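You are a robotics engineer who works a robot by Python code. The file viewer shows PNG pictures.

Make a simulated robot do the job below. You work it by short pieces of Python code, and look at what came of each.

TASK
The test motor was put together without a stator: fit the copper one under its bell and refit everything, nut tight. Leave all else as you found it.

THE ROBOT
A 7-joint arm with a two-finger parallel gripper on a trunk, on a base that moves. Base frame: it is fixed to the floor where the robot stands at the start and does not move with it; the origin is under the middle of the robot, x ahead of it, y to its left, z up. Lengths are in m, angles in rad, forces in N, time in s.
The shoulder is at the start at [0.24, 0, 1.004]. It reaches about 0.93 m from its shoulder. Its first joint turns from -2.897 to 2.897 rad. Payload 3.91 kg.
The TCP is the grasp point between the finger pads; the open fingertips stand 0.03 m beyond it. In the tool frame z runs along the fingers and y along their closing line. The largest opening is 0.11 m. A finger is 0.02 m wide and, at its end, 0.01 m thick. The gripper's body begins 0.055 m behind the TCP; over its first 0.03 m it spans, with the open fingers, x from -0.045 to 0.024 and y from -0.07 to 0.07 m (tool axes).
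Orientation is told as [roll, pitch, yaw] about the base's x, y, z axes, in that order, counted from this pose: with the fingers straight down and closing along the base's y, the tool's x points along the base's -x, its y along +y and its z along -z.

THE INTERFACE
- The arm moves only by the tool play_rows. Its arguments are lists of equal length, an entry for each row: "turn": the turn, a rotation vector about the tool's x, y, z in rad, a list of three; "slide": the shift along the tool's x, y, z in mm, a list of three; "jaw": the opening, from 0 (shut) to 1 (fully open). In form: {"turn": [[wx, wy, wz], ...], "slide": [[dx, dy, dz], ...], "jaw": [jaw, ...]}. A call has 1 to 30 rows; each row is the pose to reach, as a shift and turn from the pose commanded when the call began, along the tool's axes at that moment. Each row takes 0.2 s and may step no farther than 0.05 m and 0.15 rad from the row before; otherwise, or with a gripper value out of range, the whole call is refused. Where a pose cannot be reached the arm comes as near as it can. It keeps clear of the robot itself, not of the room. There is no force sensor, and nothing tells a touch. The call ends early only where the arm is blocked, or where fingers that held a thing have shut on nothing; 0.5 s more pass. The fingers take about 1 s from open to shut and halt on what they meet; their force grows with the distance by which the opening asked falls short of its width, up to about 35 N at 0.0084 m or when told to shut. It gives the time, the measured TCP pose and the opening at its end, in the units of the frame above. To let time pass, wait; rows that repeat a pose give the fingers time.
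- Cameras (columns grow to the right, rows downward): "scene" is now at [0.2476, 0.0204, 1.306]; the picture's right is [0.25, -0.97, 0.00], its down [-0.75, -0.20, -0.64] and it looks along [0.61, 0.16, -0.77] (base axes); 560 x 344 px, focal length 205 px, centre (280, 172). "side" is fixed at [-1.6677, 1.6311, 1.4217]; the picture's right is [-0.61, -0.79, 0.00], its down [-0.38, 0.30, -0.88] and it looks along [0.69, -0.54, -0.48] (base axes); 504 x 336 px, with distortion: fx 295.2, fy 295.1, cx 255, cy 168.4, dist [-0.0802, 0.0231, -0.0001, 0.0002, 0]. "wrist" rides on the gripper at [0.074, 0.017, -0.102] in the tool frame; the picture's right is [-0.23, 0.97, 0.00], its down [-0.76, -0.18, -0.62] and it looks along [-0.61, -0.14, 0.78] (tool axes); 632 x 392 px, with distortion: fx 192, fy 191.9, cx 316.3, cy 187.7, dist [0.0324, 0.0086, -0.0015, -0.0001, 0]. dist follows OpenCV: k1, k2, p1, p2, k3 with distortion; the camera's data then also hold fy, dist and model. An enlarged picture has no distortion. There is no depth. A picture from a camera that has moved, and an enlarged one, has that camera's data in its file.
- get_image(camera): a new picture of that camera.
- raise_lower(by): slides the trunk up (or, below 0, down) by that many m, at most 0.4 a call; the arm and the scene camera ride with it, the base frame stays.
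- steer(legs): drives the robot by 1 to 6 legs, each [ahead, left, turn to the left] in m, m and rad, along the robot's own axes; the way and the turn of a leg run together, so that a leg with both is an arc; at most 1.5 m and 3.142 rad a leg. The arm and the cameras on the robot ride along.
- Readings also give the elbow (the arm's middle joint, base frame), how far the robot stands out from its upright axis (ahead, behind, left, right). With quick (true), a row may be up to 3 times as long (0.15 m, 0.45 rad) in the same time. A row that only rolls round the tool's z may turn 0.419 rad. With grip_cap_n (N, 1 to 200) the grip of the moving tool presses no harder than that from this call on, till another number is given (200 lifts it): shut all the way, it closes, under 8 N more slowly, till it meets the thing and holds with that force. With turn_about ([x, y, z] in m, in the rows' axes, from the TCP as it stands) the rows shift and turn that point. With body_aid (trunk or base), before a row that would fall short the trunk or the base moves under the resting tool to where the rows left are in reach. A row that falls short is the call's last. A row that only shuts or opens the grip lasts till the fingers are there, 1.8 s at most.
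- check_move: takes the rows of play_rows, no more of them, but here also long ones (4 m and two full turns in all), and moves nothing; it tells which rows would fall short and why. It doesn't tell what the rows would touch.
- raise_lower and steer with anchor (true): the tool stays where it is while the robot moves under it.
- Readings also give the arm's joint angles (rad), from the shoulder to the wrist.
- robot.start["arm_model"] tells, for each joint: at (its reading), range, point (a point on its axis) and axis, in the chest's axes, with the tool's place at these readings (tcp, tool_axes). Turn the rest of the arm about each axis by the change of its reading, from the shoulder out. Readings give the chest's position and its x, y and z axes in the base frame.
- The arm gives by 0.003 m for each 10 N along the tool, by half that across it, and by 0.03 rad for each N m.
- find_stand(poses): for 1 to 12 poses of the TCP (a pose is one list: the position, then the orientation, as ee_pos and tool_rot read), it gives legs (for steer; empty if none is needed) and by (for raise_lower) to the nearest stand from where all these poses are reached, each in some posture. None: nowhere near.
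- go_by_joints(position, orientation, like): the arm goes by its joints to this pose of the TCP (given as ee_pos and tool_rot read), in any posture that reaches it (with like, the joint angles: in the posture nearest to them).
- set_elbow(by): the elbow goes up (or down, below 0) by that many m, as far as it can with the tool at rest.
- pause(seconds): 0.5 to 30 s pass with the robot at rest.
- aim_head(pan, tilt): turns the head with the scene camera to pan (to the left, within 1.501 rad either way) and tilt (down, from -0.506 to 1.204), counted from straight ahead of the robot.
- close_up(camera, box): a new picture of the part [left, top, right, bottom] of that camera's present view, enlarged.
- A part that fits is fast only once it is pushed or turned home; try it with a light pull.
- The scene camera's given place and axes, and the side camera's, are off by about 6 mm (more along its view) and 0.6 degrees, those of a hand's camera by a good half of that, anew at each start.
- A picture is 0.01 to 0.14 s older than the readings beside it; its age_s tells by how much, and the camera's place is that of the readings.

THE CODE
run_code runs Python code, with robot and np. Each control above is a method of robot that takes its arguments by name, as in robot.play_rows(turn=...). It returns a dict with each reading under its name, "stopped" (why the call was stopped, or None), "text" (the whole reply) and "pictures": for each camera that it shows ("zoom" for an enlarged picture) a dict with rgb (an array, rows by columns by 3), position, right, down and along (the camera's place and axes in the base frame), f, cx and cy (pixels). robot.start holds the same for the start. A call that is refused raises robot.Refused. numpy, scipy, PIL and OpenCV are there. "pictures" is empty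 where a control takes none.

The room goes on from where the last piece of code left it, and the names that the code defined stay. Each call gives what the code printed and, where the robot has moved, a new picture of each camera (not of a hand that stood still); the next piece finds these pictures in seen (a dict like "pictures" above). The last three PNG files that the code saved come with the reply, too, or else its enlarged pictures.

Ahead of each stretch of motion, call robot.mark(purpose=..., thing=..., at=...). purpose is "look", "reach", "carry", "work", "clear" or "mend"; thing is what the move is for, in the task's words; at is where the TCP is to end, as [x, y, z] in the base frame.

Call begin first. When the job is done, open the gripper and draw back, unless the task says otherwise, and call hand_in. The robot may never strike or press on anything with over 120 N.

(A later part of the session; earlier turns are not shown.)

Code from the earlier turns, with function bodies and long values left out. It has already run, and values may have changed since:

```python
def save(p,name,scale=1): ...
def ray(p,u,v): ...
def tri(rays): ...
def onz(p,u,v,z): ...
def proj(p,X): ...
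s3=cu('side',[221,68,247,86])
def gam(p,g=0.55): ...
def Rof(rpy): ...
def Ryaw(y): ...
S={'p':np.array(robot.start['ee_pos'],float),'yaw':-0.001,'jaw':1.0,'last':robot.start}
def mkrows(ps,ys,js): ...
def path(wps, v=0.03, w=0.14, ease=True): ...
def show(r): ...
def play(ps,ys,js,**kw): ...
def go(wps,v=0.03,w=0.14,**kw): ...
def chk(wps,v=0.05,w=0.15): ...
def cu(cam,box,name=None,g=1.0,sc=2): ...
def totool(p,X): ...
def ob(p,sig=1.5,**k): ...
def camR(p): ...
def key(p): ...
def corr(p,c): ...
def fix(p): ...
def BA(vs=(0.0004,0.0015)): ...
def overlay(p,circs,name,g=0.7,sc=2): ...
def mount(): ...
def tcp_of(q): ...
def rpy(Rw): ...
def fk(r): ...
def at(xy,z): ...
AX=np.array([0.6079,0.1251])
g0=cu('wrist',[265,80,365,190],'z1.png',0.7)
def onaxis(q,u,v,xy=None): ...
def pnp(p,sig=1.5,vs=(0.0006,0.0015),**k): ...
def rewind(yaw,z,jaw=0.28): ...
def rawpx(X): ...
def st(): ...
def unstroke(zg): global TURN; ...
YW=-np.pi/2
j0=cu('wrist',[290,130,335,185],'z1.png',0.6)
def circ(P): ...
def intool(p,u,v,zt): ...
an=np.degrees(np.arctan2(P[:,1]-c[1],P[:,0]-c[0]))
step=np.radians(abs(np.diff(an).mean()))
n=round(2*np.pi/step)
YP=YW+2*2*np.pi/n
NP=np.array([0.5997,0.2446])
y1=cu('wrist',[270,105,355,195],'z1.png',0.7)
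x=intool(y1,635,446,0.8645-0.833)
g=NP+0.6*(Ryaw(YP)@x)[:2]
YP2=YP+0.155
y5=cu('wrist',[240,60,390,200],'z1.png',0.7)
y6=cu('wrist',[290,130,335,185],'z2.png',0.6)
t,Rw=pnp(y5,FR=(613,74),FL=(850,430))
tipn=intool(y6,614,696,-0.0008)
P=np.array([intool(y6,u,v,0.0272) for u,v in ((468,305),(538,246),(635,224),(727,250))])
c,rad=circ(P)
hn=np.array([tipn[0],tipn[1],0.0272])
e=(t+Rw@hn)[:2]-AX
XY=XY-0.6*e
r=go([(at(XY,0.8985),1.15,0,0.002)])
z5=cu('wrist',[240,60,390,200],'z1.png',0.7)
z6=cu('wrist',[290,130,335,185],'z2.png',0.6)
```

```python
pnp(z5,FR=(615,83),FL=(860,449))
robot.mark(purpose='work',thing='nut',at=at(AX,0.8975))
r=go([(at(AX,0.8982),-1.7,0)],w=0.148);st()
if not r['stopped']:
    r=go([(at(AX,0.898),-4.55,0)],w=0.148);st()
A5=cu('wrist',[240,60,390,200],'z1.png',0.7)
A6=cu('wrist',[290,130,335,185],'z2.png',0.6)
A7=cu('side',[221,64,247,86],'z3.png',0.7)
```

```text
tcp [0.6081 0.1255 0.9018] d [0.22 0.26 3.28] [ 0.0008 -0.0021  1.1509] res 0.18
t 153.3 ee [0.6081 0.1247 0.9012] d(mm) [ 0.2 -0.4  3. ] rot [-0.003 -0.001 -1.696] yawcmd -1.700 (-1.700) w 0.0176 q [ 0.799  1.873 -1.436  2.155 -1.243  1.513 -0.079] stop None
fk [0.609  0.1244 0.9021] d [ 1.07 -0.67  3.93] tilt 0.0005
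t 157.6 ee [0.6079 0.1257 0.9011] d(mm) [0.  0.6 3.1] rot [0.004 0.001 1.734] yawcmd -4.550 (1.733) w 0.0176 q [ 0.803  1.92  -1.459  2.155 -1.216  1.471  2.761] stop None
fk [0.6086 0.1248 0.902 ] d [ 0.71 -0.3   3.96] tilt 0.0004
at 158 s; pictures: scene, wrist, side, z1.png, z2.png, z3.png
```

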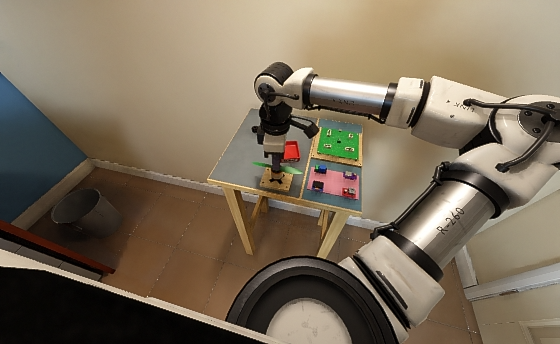

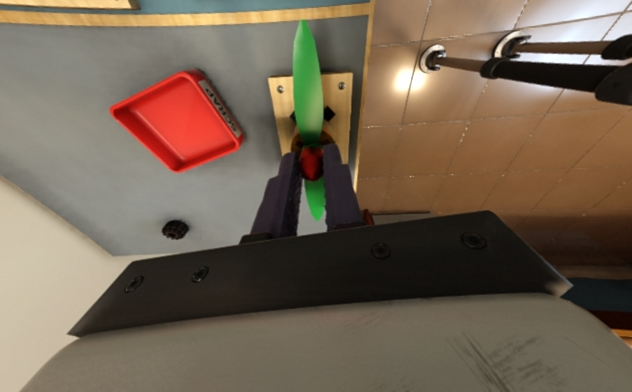

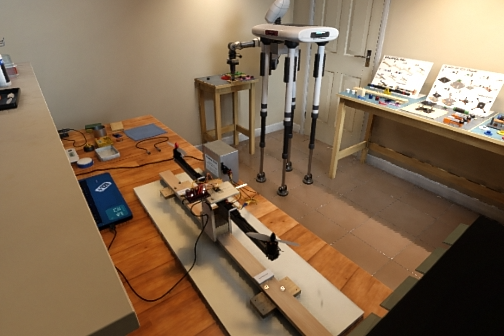

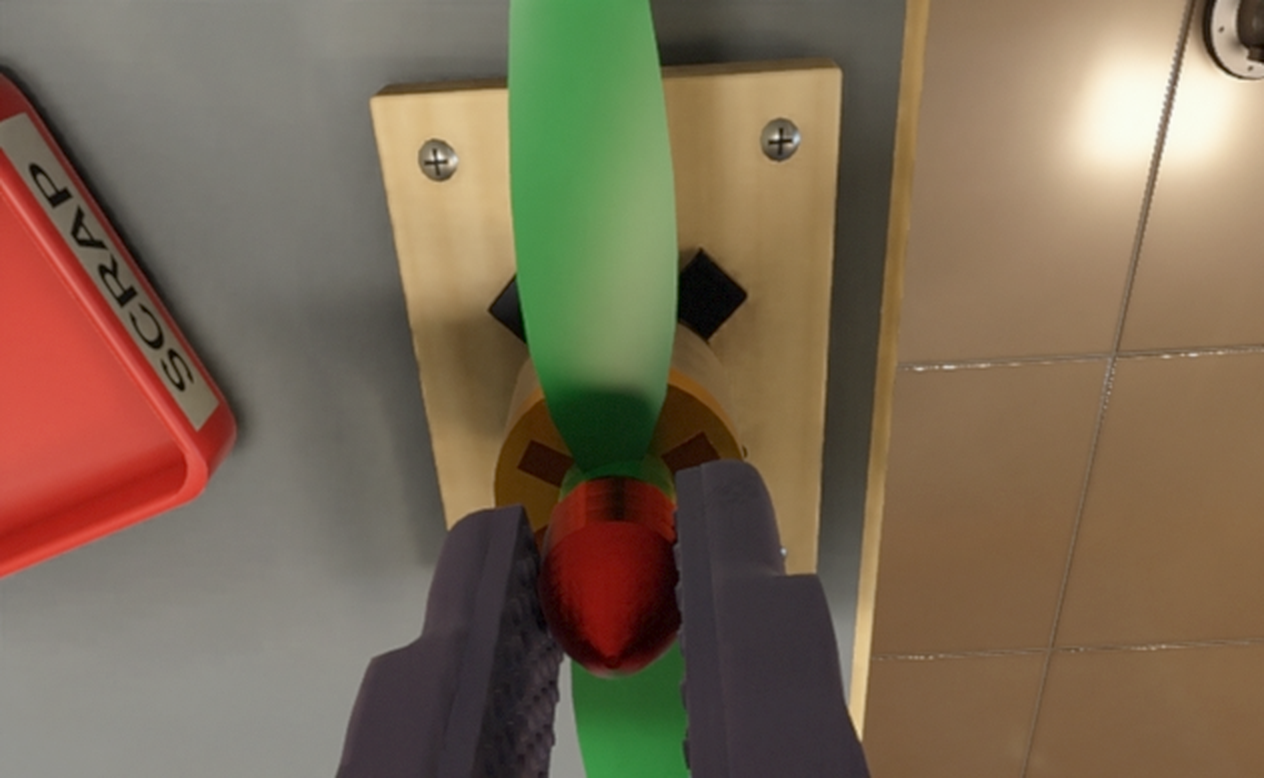

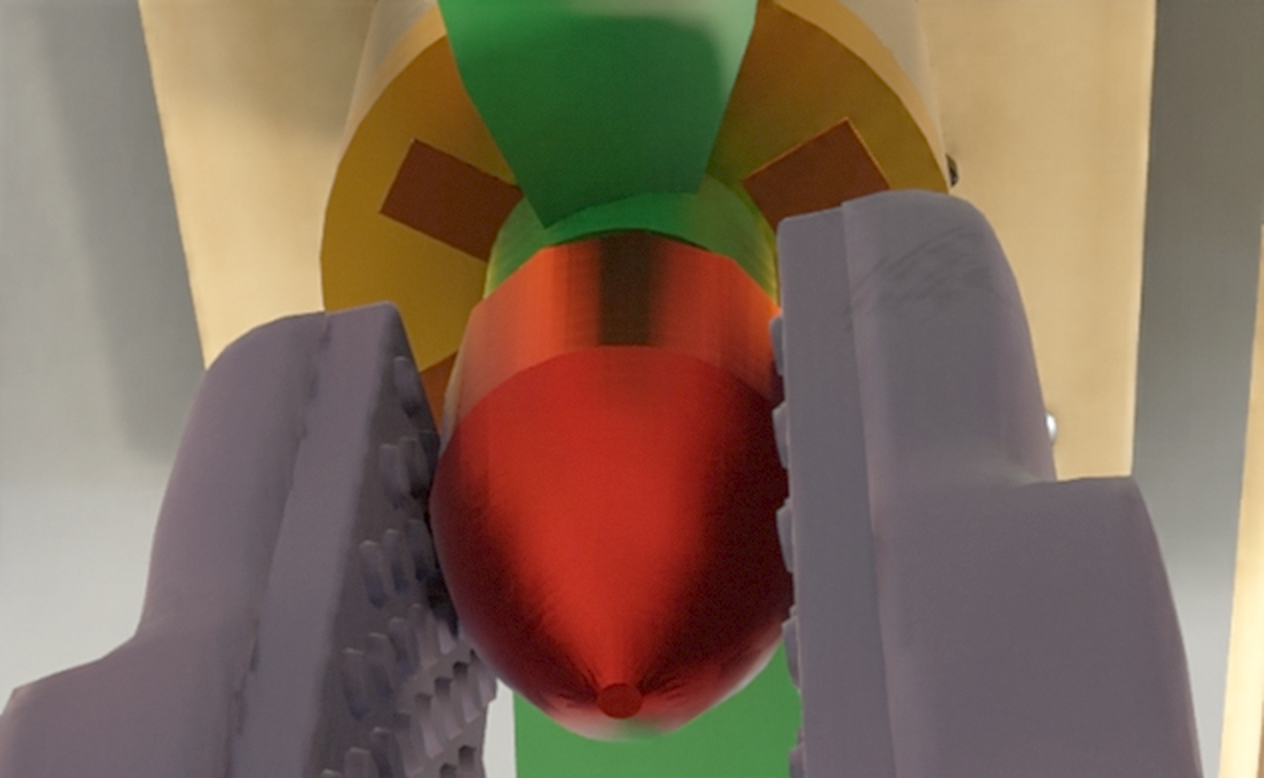

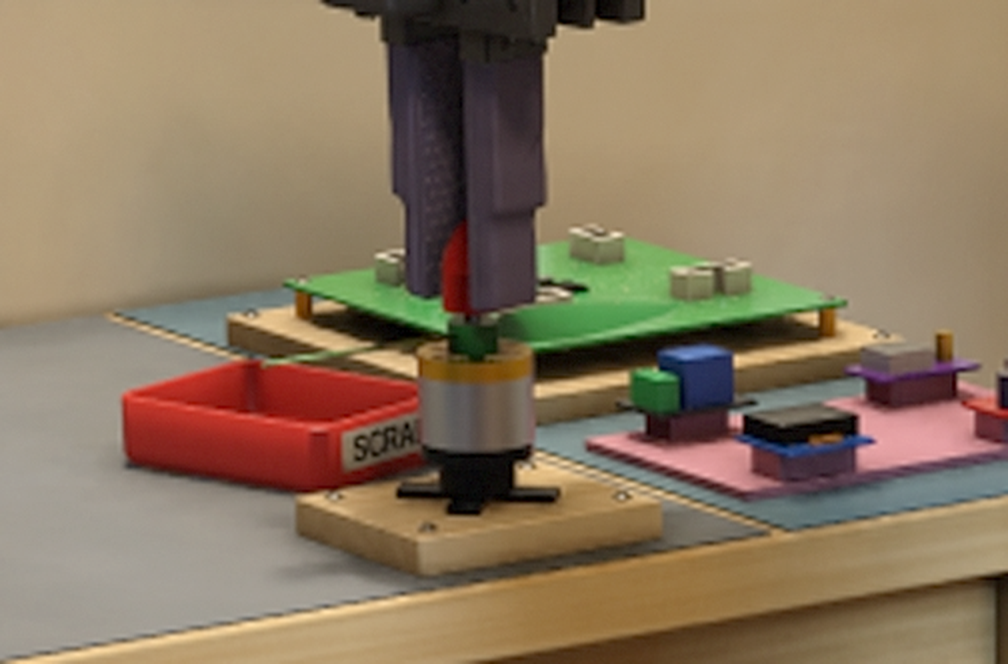

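```python
pnp(A5,BR=(437,161),FR=(781,140))
def nutz(p,u,v): return onaxis(fix(p),u,v)
print('nut tip',nutz(z6,618,697),nutz(A6,619,701))
IN=5.70
def instroke(zg,ys=(-1.7,-4.55),y0=1.15):
    global IN
    robot.mark(purpose='work',thing='nut',at=at(AX,zg-0.001))
    rewind(y0,zg);st()
    play([S['p']],[S['yaw']],[0.0]);st()
    pics=[cu('wrist',[290,130,335,185])]
    for y in ys:
        y_=S['yaw']
        r=go([(at(AX,zg-0.0006-(y0-y)*0.00016),y,0.0)],w=0.148);st();IN+=y_-y
        pics.append(cu('wrist',[290,130,335,185]))
        lag=(r['tool_rot'][2]-y+np.pi)%(2*np.pi)-np.pi
        if r['stopped'] or lag>0.02: print('lag',lag);break
    print('in',IN)
    return pics
pics=instroke(0.9002)
B5=cu('wrist',[240,60,390,200],'z1.png',0.7)
B6=cu('wrist',[290,130,335,185],'z2.png',0.6)
B7=cu('side',[221,64,247,86],'z3.png',0.7)
```

```text
tcp [0.608  0.1253 0.9012] d [0.13 0.19 3.15] [ 0.0014 -0.0007  1.7343] res 1.37
nut tip [0.608  0.125  0.9019] [0.6081 0.1251 0.9012]
t 158.3 ee [0.6078 0.1257 0.9012] d(mm) [-0.1  0.6  1. ] rot [0.002 0.003 1.734] yawcmd -4.550 (1.733) w 0.0309 q [ 0.803  1.922 -1.459  2.157 -1.216  1.471  2.763] stop None
t 161.8 ee [0.6087 0.1257 0.901 ] d(mm) [0.8 0.6 0.8] rot [ 0.004 -0.003  1.152] yawcmd 1.150 (1.150) w 0.0309 q [ 0.747  1.616 -1.306  2.157 -1.381  1.763 -2.859] stop None
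fk [0.6089 0.1248 0.9013] d [ 0.98 -0.31  1.14] tilt 0.0
t 162.5 ee [0.6084 0.126  0.9008] d(mm) [0.5 0.9 0.6] rot [ 0.004 -0.003  1.152] yawcmd 1.150 (1.150) w 0.0174 q [ 0.747  1.616 -1.306  2.157 -1.381  1.763 -2.859] stop None
fk [0.6088 0.1247 0.9014] d [ 0.89 -0.4   1.19] tilt 0.0001
t 166.9 ee [0.6078 0.1251 0.9011] d(mm) [-0.1  0.   2. ] rot [-0.001 -0.001 -1.704] yawcmd -1.700 (-1.700) w 0.0174 q [ 0.803  1.902 -1.454  2.159 -1.229  1.484 -0.079] stop None
fk [0.6082 0.1241 0.9008] d [ 0.26 -0.95  1.69] tilt 0.0002
t 171.4 ee [0.6081 0.1266 0.8997] d(mm) [0.2 1.5 1. ] rot [ 0.003 -0.003  1.73 ] yawcmd -4.550 (1.733) w 0.0175 q [ 0.81   1.957 -1.48   2.159 -1.196  1.428  2.751] stop None
fk [0.6082 0.1251 0.9007] d [0.33 0.03 2.05] tilt 0.0003
in 11.4
at 171 s; pictures: scene, wrist, side, z1.png, z2.png, z3.png
```

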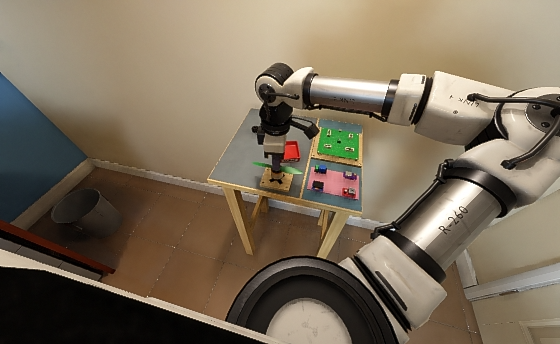

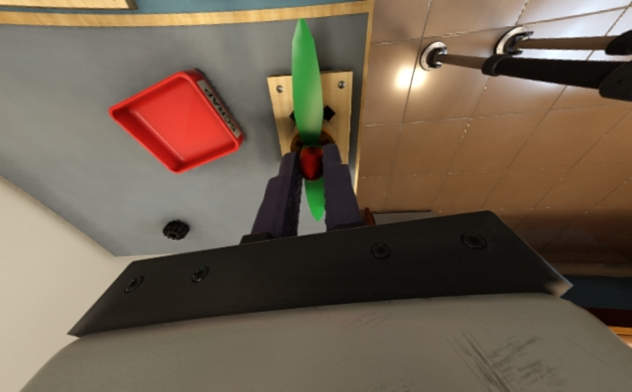

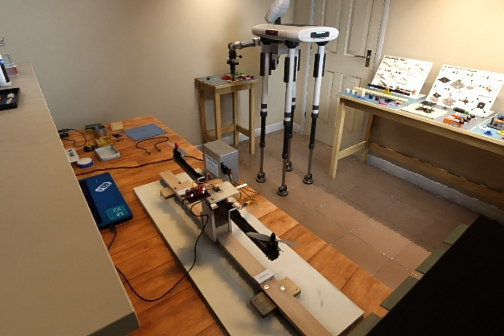

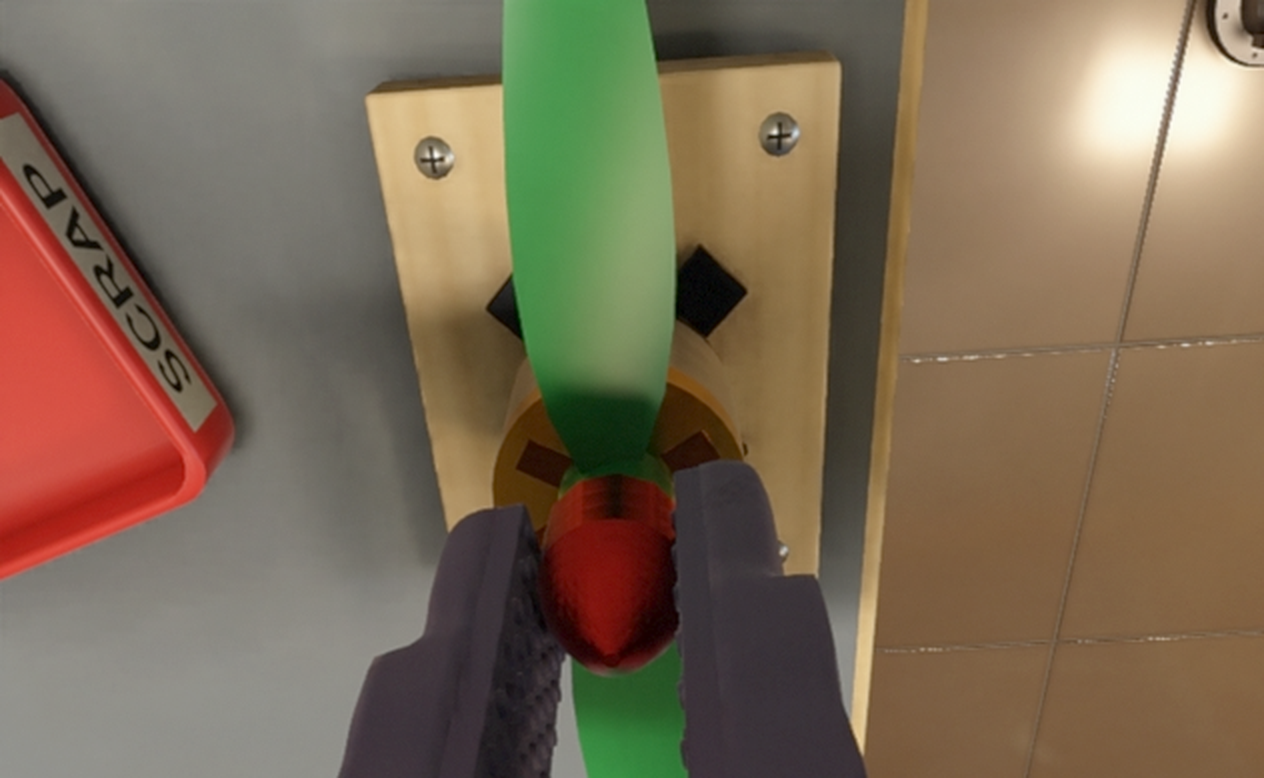

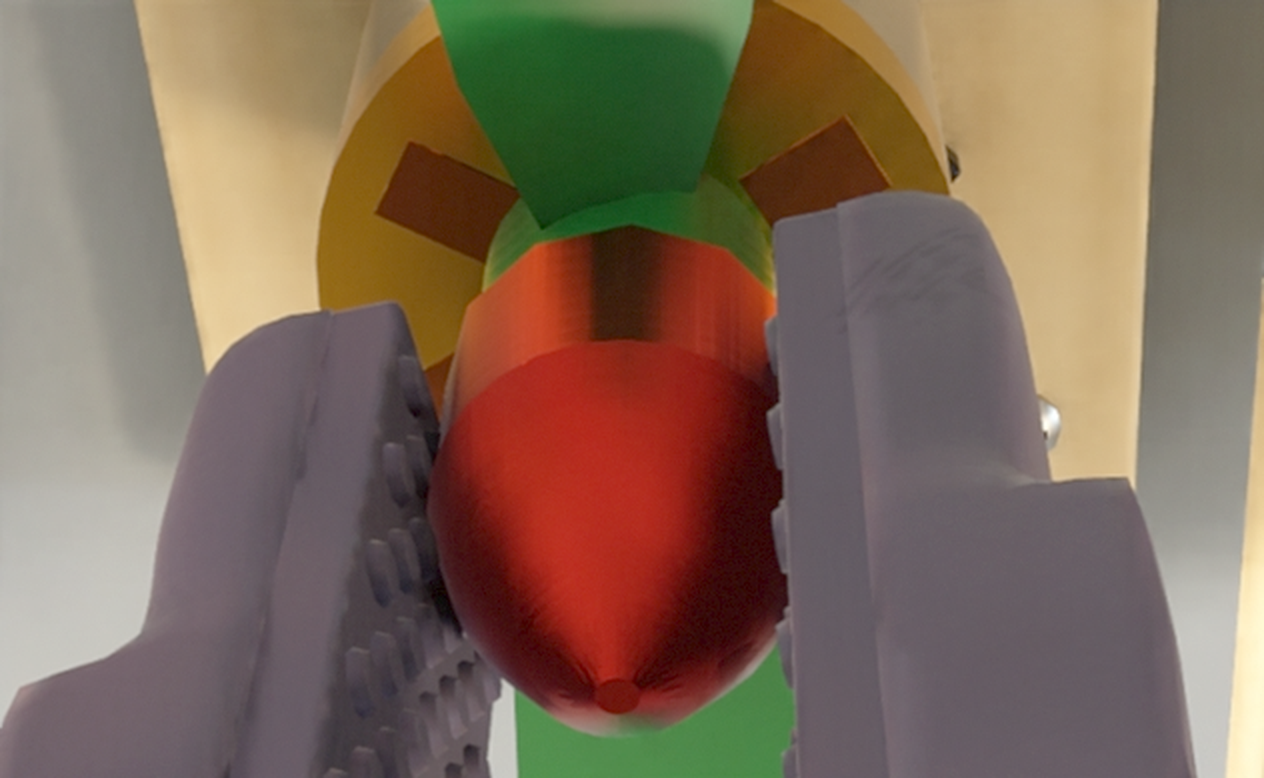

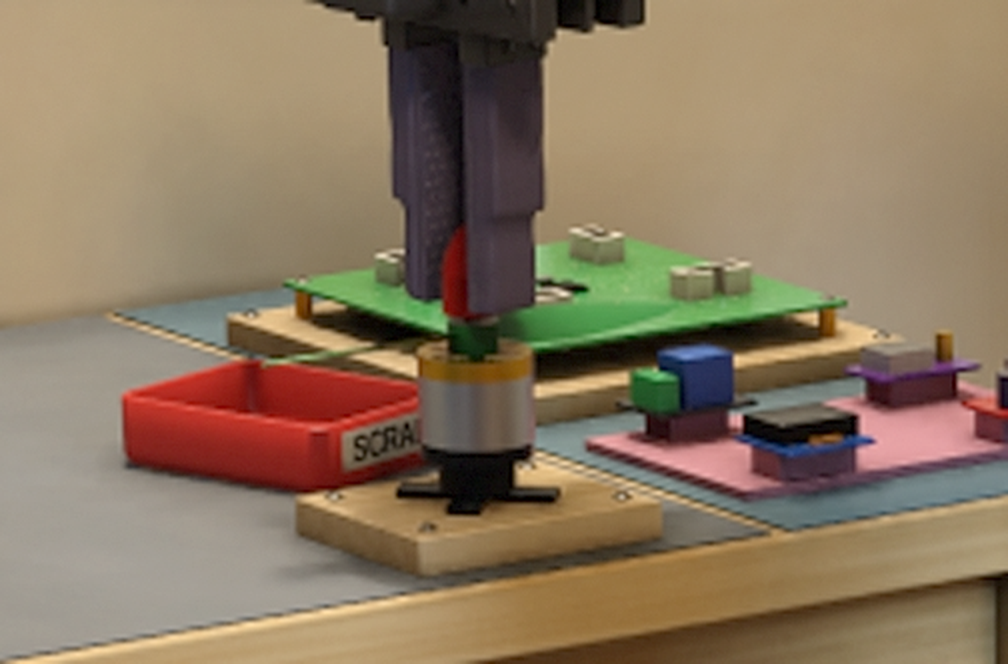

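```python
pnp(B5,BR=(434,158),FR=(779,134));print(nutz(B6,616,696))
pics=instroke(0.8988)
pics=instroke(0.898)
C5=cu('wrist',[240,60,390,200],'z1.png',0.7)
C6=cu('wrist',[290,130,335,185],'z2.png',0.6)
C7=cu('side',[221,64,247,86],'z3.png',0.7)
```

```text
tcp [0.6078 0.1258 0.8996] d [-0.06  0.7   0.89] [-0.0001 -0.0061  1.7308] res 1.2
[0.608  0.1251 0.8999]
t 172.1 ee [0.6097 0.1251 0.899 ] d(mm) [1.8 0.  0.2] rot [0.003 0.001 1.735] yawcmd -4.550 (1.733) w 0.0315 q [ 0.803  1.958 -1.485  2.155 -1.199  1.429  2.749] stop None
t 175.6 ee [0.6084 0.1258 0.8989] d(mm) [0.5 0.7 0.1] rot [-0.002  0.002  1.155] yawcmd 1.150 (1.150) w 0.0315 q [ 0.75   1.646 -1.325  2.159 -1.37   1.735 -2.862] stop None
fk [0.6083 0.1258 0.8999] d [0.4  0.68 1.13] tilt 0.0
t 176.3 ee [0.6083 0.1258 0.8989] d(mm) [0.4 0.7 0.1] rot [0.    0.002 1.155] yawcmd 1.150 (1.150) w 0.0169 q [ 0.75   1.646 -1.325  2.159 -1.37   1.735 -2.862] stop None
fk [0.6083 0.1257 0.8999] d [0.4  0.59 1.15] tilt 0.0
t 180.9 ee [0.6075 0.1244 0.9001] d(mm) [-0.4 -0.7  2.4] rot [-0.004  0.001 -1.704] yawcmd -1.700 (-1.700) w 0.0169 q [ 0.801  1.887 -1.449  2.159 -1.237  1.496 -0.073] stop None
fk [0.6082 0.1242 0.8997] d [ 0.26 -0.9   1.97] tilt 0.0002
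t 185.2 ee [0.6079 0.1257 0.8976] d(mm) [0.  0.6 0.3] rot [-0.004 -0.001  1.731] yawcmd -4.550 (1.733) w 0.0169 q [ 0.805  1.932 -1.473  2.162 -1.218  1.447  2.765] stop None
fk [0.6083 0.1253 0.8993] d [0.38 0.24 2.03] tilt 0.0004
in 17.1
t 186.0 ee [0.6082 0.1256 0.8974] d(mm) [ 0.3  0.5 -0.6] rot [-0.002 -0.001  1.732] yawcmd -4.550 (1.733) w 0.0311 q [ 0.806  1.932 -1.473  2.162 -1.218  1.447  2.761] stop None
t 189.6 ee [0.6081 0.1253 0.8975] d(mm) [ 0.2  0.2 -0.5] rot [0.004 0.001 1.155] yawcmd 1.150 (1.150) w 0.0311 q [ 0.754  1.634 -1.321  2.159 -1.374  1.74  -2.866] stop None
fk [0.6082 0.1236 0.8993] d [ 0.3  -1.54  1.32] tilt 0.0
t 190.5 ee [0.6076 0.125  0.8981] d(mm) [-0.3 -0.1  0.1] rot [0.004 0.001 1.155] yawcmd 1.150 (1.150) w 0.0176 q [ 0.754  1.632 -1.323  2.161 -1.375  1.738 -2.864] stop None
fk [0.6075 0.124  0.8981] d [-0.36 -1.11  0.14] tilt 0.0
t 195.0 ee [0.6075 0.125  0.8976] d(mm) [-0.4 -0.1  0.7] rot [ 0.001  0.002 -1.702] yawcmd -1.700 (-1.700) w 0.0176 q [ 0.799  1.862 -1.442  2.164 -1.26   1.51  -0.065] stop None
fk [0.6079 0.1237 0.8979] d [-0.01 -1.39  0.94] tilt 0.0004
t 199.3 ee [0.6078 0.125  0.8968] d(mm) [-0.1 -0.1  0.3] rot [ 0.001 -0.001  1.732] yawcmd -4.550 (1.733) w 0.0176 q [ 0.805  1.915 -1.468  2.161 -1.223  1.463  2.766] stop None
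fk [0.6075 0.1236 0.8974] d [-0.41 -1.54  0.94] tilt 0.0001
in 22.800000000000004
at 199 s; pictures: scene, wrist, side, z1.png, z2.png, z3.png
```

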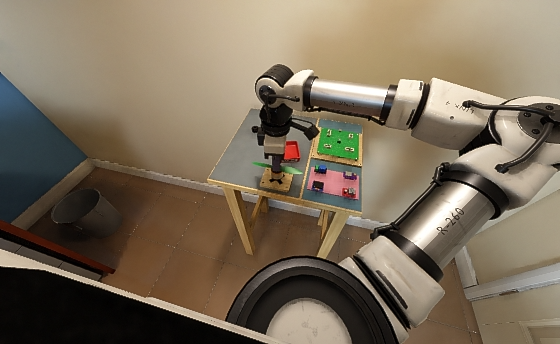

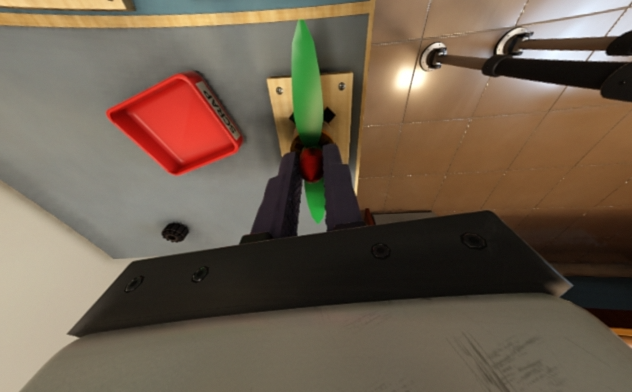

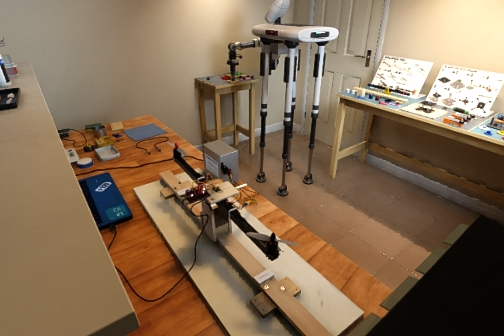

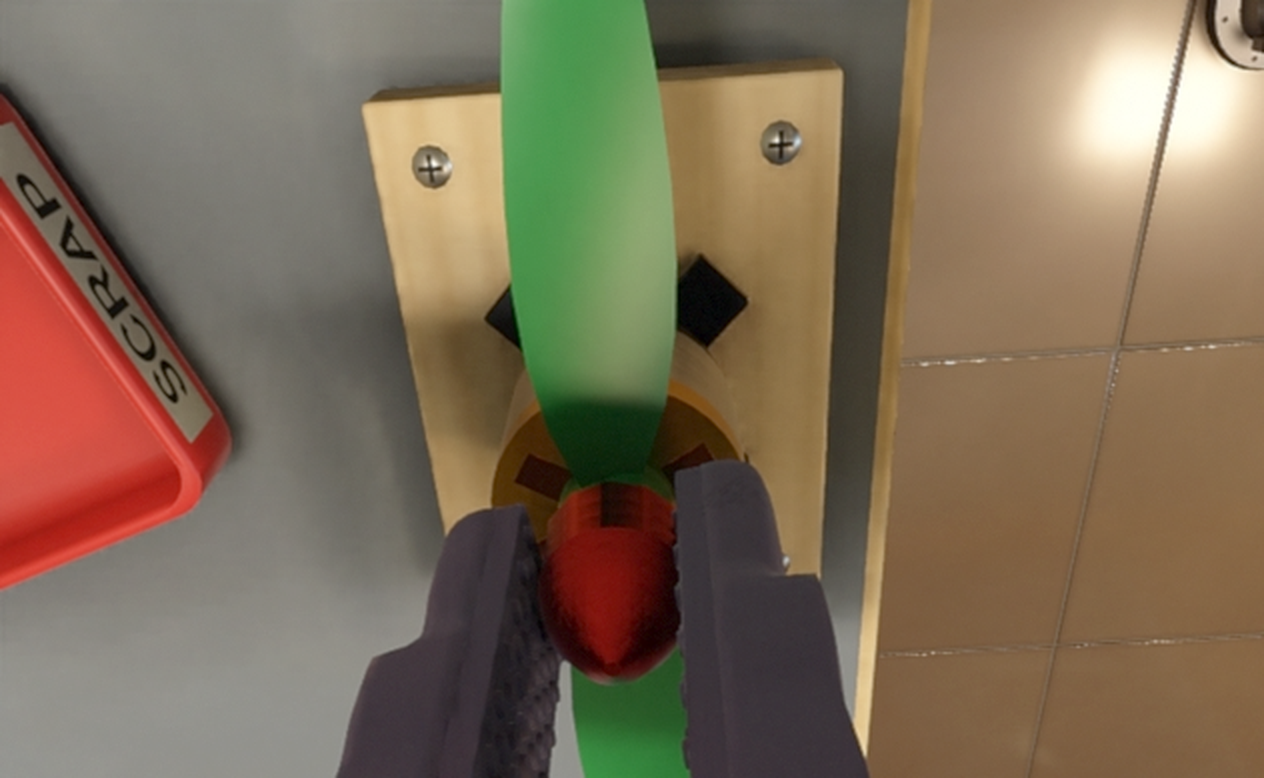

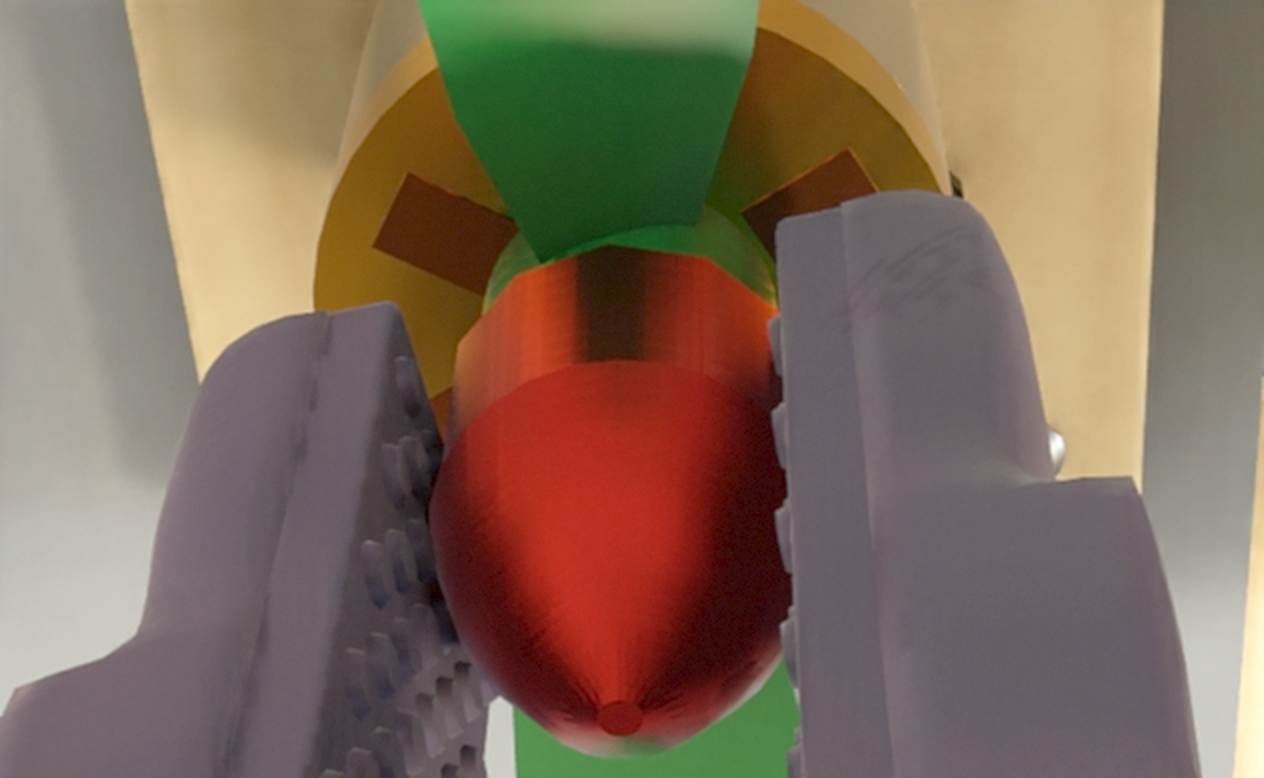

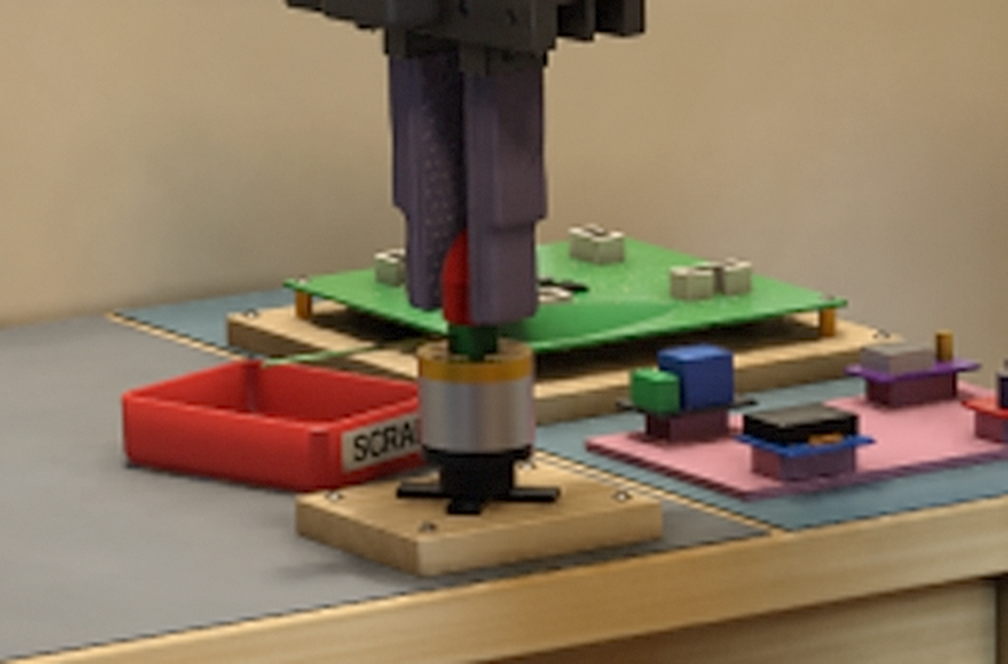

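```python
pnp(C5,BR=(431,167),FR=(781,144));print(nutz(C6,620,718))
robot.mark(purpose='work',thing='nut',at=at(AX,0.8965))
Y5=-4.55+8*np.pi/6+0.12
rewind(Y5,0.897);st()
play([S['p']],[S['yaw']],[0.0]);st()
pics=[cu('wrist',[298,138,326,170])];lags=[]
def strip(pics,name):
    ims=[gam(p,0.55)[20:260,156:476] for p in pics]
    while len(ims)%3: ims.append(ims[0]*0)
    save(np.vstack([np.hstack(ims[i:i+3]) for i in range(0,len(ims),3)]),name,1.5)
for d in (1.4,0.7,0.4,0.4):
    y=S['yaw']-d
    r=go([(at(AX,0.8962),y,0.0)],w=0.12);IN+=d
    lag=(r['tool_rot'][2]-y+np.pi)%(2*np.pi)-np.pi;print('in',IN,'lag',lag)
    pics.append(cu('wrist',[298,138,326,170]))
    if lag>0.007 or r['stopped']: break
strip(pics,'z1.png')
D5=cu('wrist',[240,60,390,200],'z2.png',0.7)
D7=cu('scene',[262,152,294,186],'z3.png',0.7)
```

```text
tcp [0.608  0.1253 0.8964] d [ 0.07  0.2  -0.05] [ 0.0015 -0.0037  1.7308] res 0.94
[0.608  0.1251 0.8978]
t 200.0 ee [0.6081 0.1251 0.8965] d(mm) [ 0.2  0.  -0.5] rot [ 0.003 -0.003  1.729] yawcmd -4.550 (1.733) w 0.0304 q [ 0.803  1.916 -1.47   2.157 -1.225  1.463  2.765] stop None
t 202.8 ee [0.6078 0.127  0.898 ] d(mm) [-0.1  1.9  1. ] rot [ 0.003 -0.001 -0.236] yawcmd -0.241 (-0.241) w 0.0304 q [ 0.763  1.684 -1.349  2.161 -1.354  1.688 -1.482] stop None
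fk [0.6084 0.1257 0.8975] d [0.55 0.58 0.48] tilt 0.0001
t 203.5 ee [0.6096 0.1259 0.8988] d(mm) [1.7 0.8 1.8] rot [-0.002 -0.003 -0.236] yawcmd -0.241 (-0.241) w 0.0174 q [ 0.763  1.684 -1.349  2.162 -1.354  1.689 -1.482] stop None
fk [0.6081 0.1253 0.8974] d [0.22 0.15 0.38] tilt 0.0
t 206.3 ee [0.6093 0.1257 0.8985] d(mm) [1.4 0.6 2.3] rot [-0.004 -0.005 -1.641] yawcmd -1.641 (-1.641) w 0.0173 q [ 0.789  1.829 -1.424  2.159 -1.274  1.553 -0.117] stop None
in 24.200000000000003 lag 0.00020979521360908748
t 207.8 ee [0.6091 0.1258 0.8984] d(mm) [1.2 0.7 2.2] rot [ 0.001 -0.005 -2.339] yawcmd -2.341 (-2.341) w 0.0173 q [ 0.801  1.915 -1.468  2.159 -1.225  1.47   0.555] stop None
in 24.900000000000002 lag 0.002209795213608867
t 208.9 ee [0.6099 0.1263 0.8984] d(mm) [2.  1.2 2.2] rot [ 0.001  0.006 -2.735] yawcmd -2.741 (-2.741) w 0.0181 q [ 0.801  1.897 -1.457  2.162 -1.243  1.48   0.958] stop None
in 25.3 lag 0.006209795213608871
t 210.0 ee [0.6091 0.1259 0.8983] d(mm) [1.2 0.8 2.1] rot [ 0.     0.    -3.138] yawcmd -3.141 (-3.141) w 0.0172 q [ 0.799  1.885 -1.454  2.162 -1.244  1.491  1.365] stop None
in 25.7 lag 0.003209795213608757
at 210 s; pictures: scene, wrist, side, z1.png, z2.png, z3.png
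```

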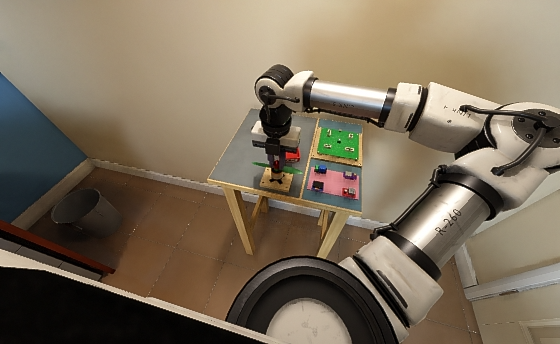

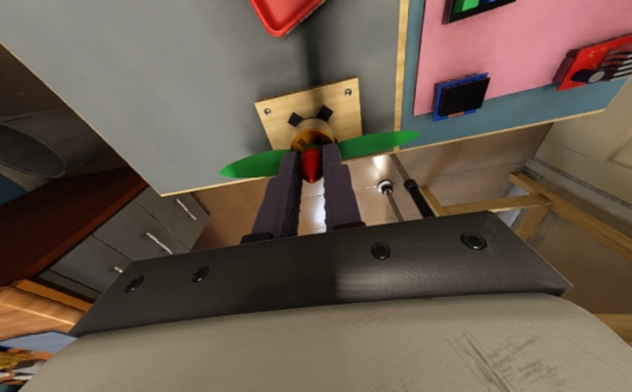

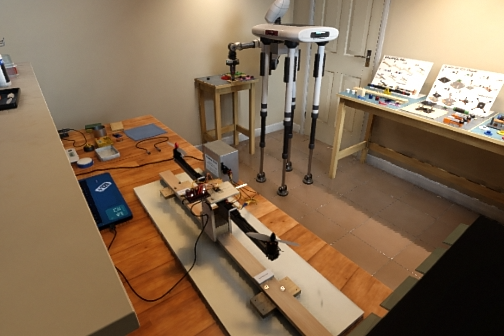

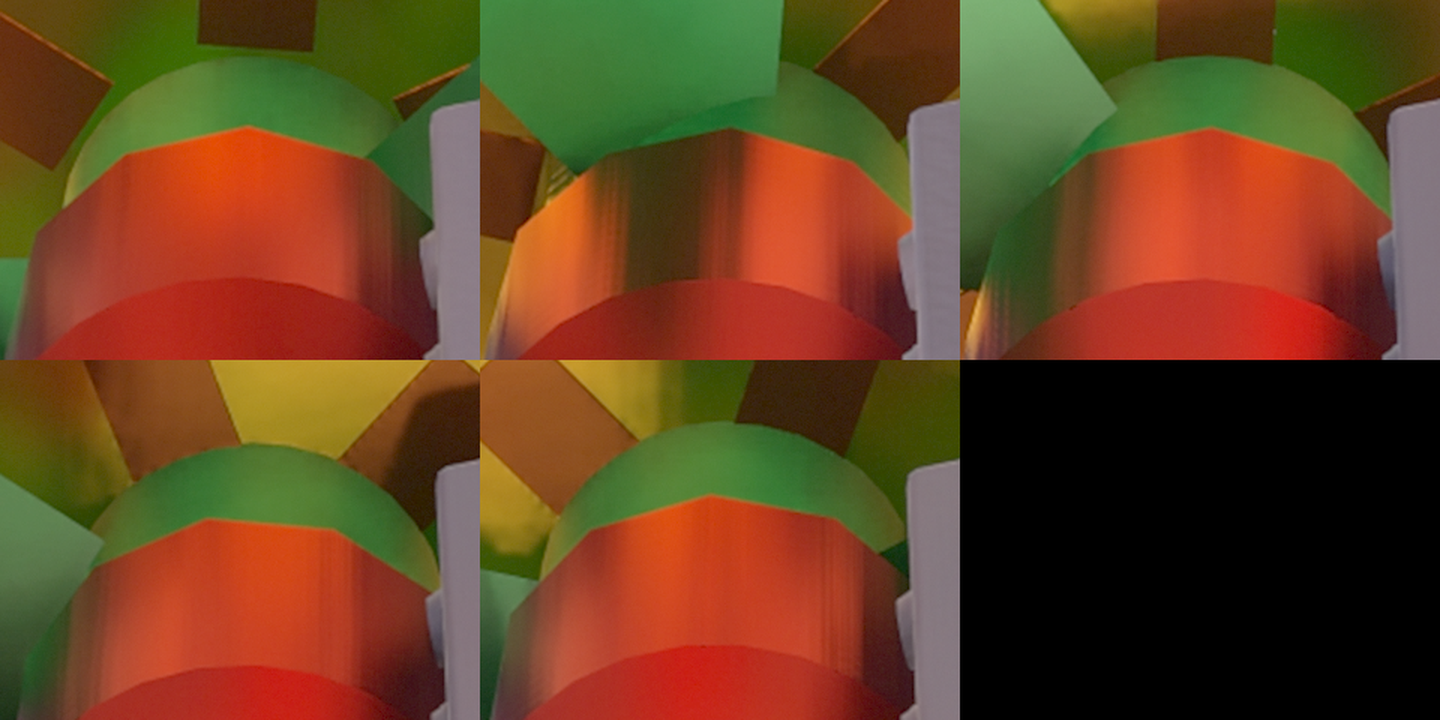

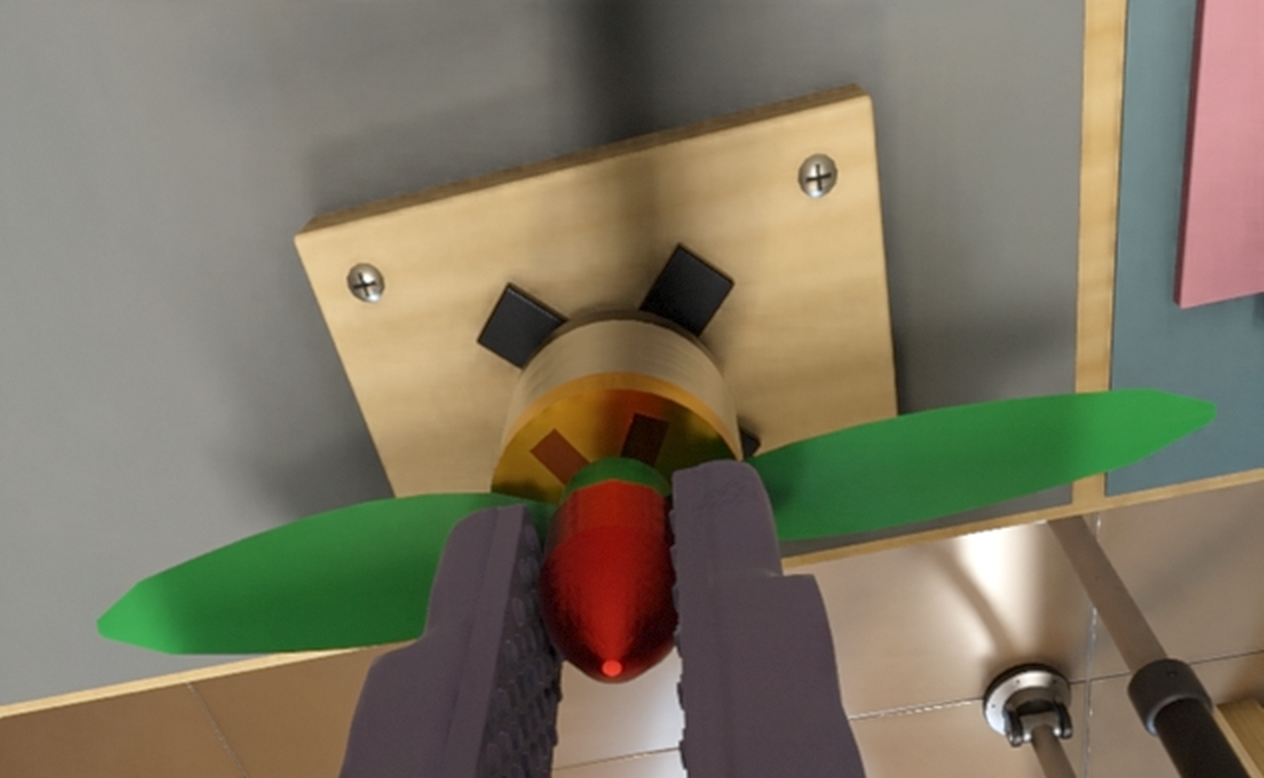

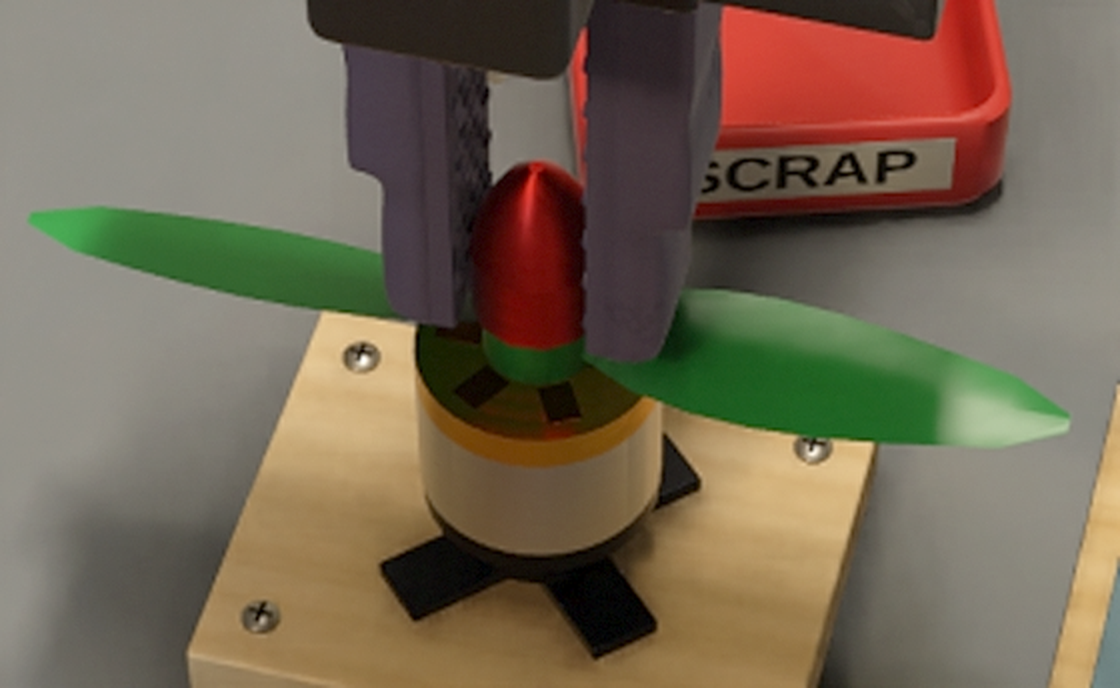

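```python
pnp(D5,BL=(365,284),BR=(818,176),DFL=(1073,508),DFR=(1106,498));print('tip now',nutz(D5,611,668),'at first',nutz(g0,606,705))
r=go([(at(AX,0.9005),S['yaw'],0.0)],v=0.002);st()
E5=cu('wrist',[240,60,390,200],'z2.png',0.7)
```

```text
tcp [0.6075 0.1249 0.8958] d [-0.42 -0.16 -0.4 ] [-0.0013 -0.0002 -3.1376] res 1.85
tip now [0.6079 0.1251 0.8971] at first [0.6082 0.1251 0.8973]
t 210.7 ee [0.6092 0.126  0.8983] d(mm) [ 1.3  0.9 -2.2] rot [ 0.    -0.001 -3.138] yawcmd -3.141 (-3.141) w 0.0171 q [ 0.801  1.887 -1.452  2.162 -1.241  1.491  1.365] stop None
fk [0.607  0.1241 0.8969] d [-0.92 -0.97 -3.55] tilt -0.0008
at 211 s; pictures: scene, wrist, side, z2.png
```

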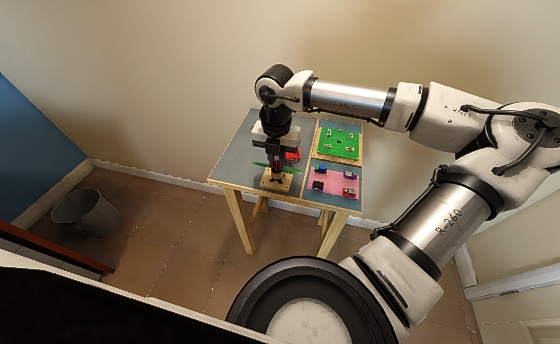

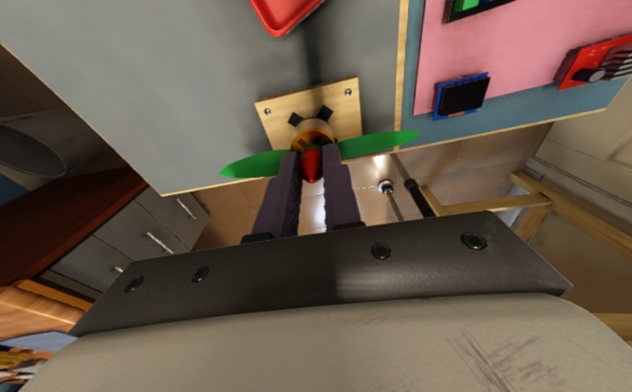

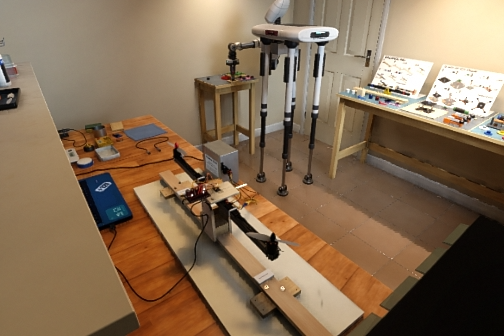

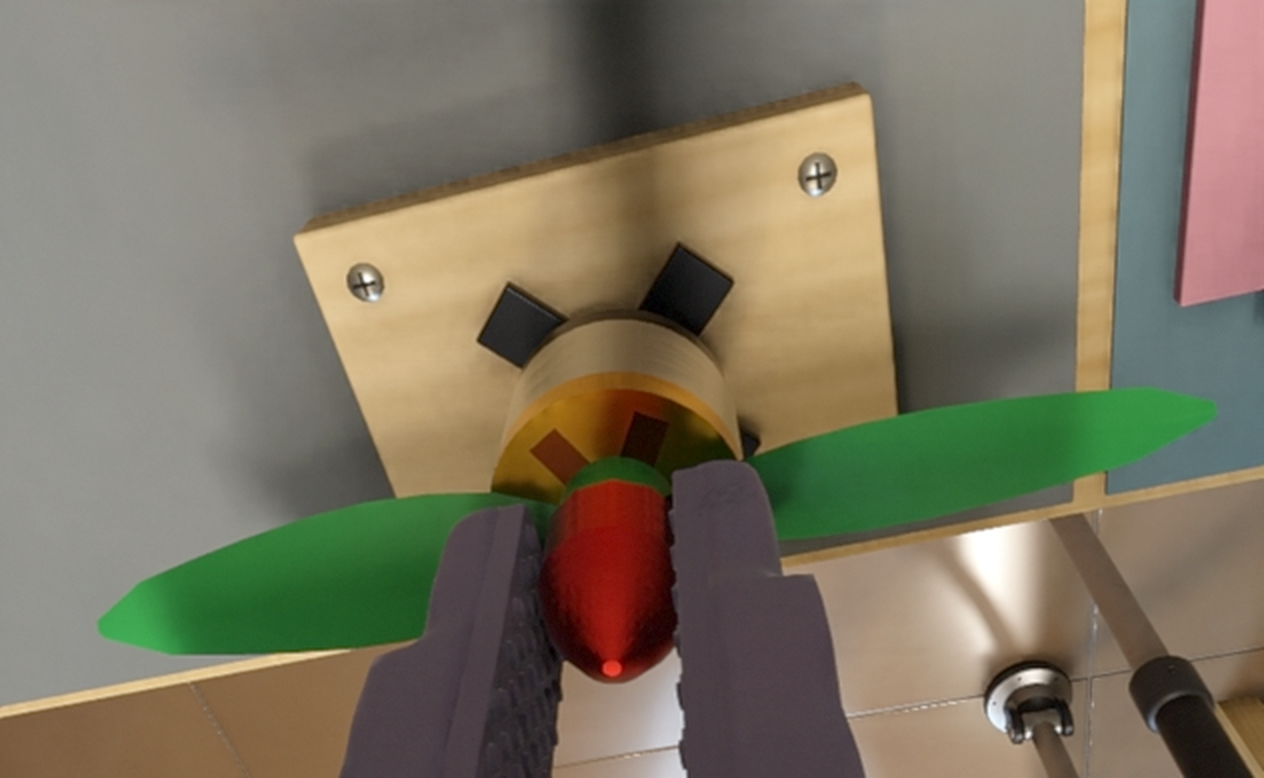

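```python
Yc=S['yaw']
robot.mark(purpose='clear',thing='nut',at=[0.59,0.122,1.04])
r=play([np.array(at(AX,0.8985))],[Yc],[0.35])
r=go([(at(AX,0.945),Yc,0.6,0.018),([0.59,0.122,1.04],Yc,1.0,0.025)]);st()
F1=cu('scene',[200,110,370,225],'z1.png')
F2=cu('scene',[255,155,300,190],'z2.png')
F3=cu('side',[221,68,247,86]);save(np.hstack([s3['rgb'][60:280,130:350],F3['rgb'][60:280,130:350]]),'z3.png',3)
```

```text
t 211.6 ee [0.6079 0.1263 0.8992] d(mm) [0.  1.2 0.7] rot [ 0.    -0.001 -3.14 ] yawcmd -3.141 (-3.141) w 0.0383 q [ 0.799  1.888 -1.449  2.159 -1.237  1.494  1.363] stop None
t 213.5 ee [0.5909 0.1219 1.0396] d(mm) [ 0.9 -0.1 -0.4] rot [-0.003 -0.006 -3.14 ] yawcmd -3.141 (-3.141) w 0.1102 q [ 0.812  1.97  -1.129  2.018 -1.005  1.756  1.351] stop None
fk [0.5917 0.1218 1.0407] d [ 1.7  -0.17  0.73] tilt -0.0001
at 213 s; pictures: scene, wrist, side, z1.png, z2.png, z3.png
```

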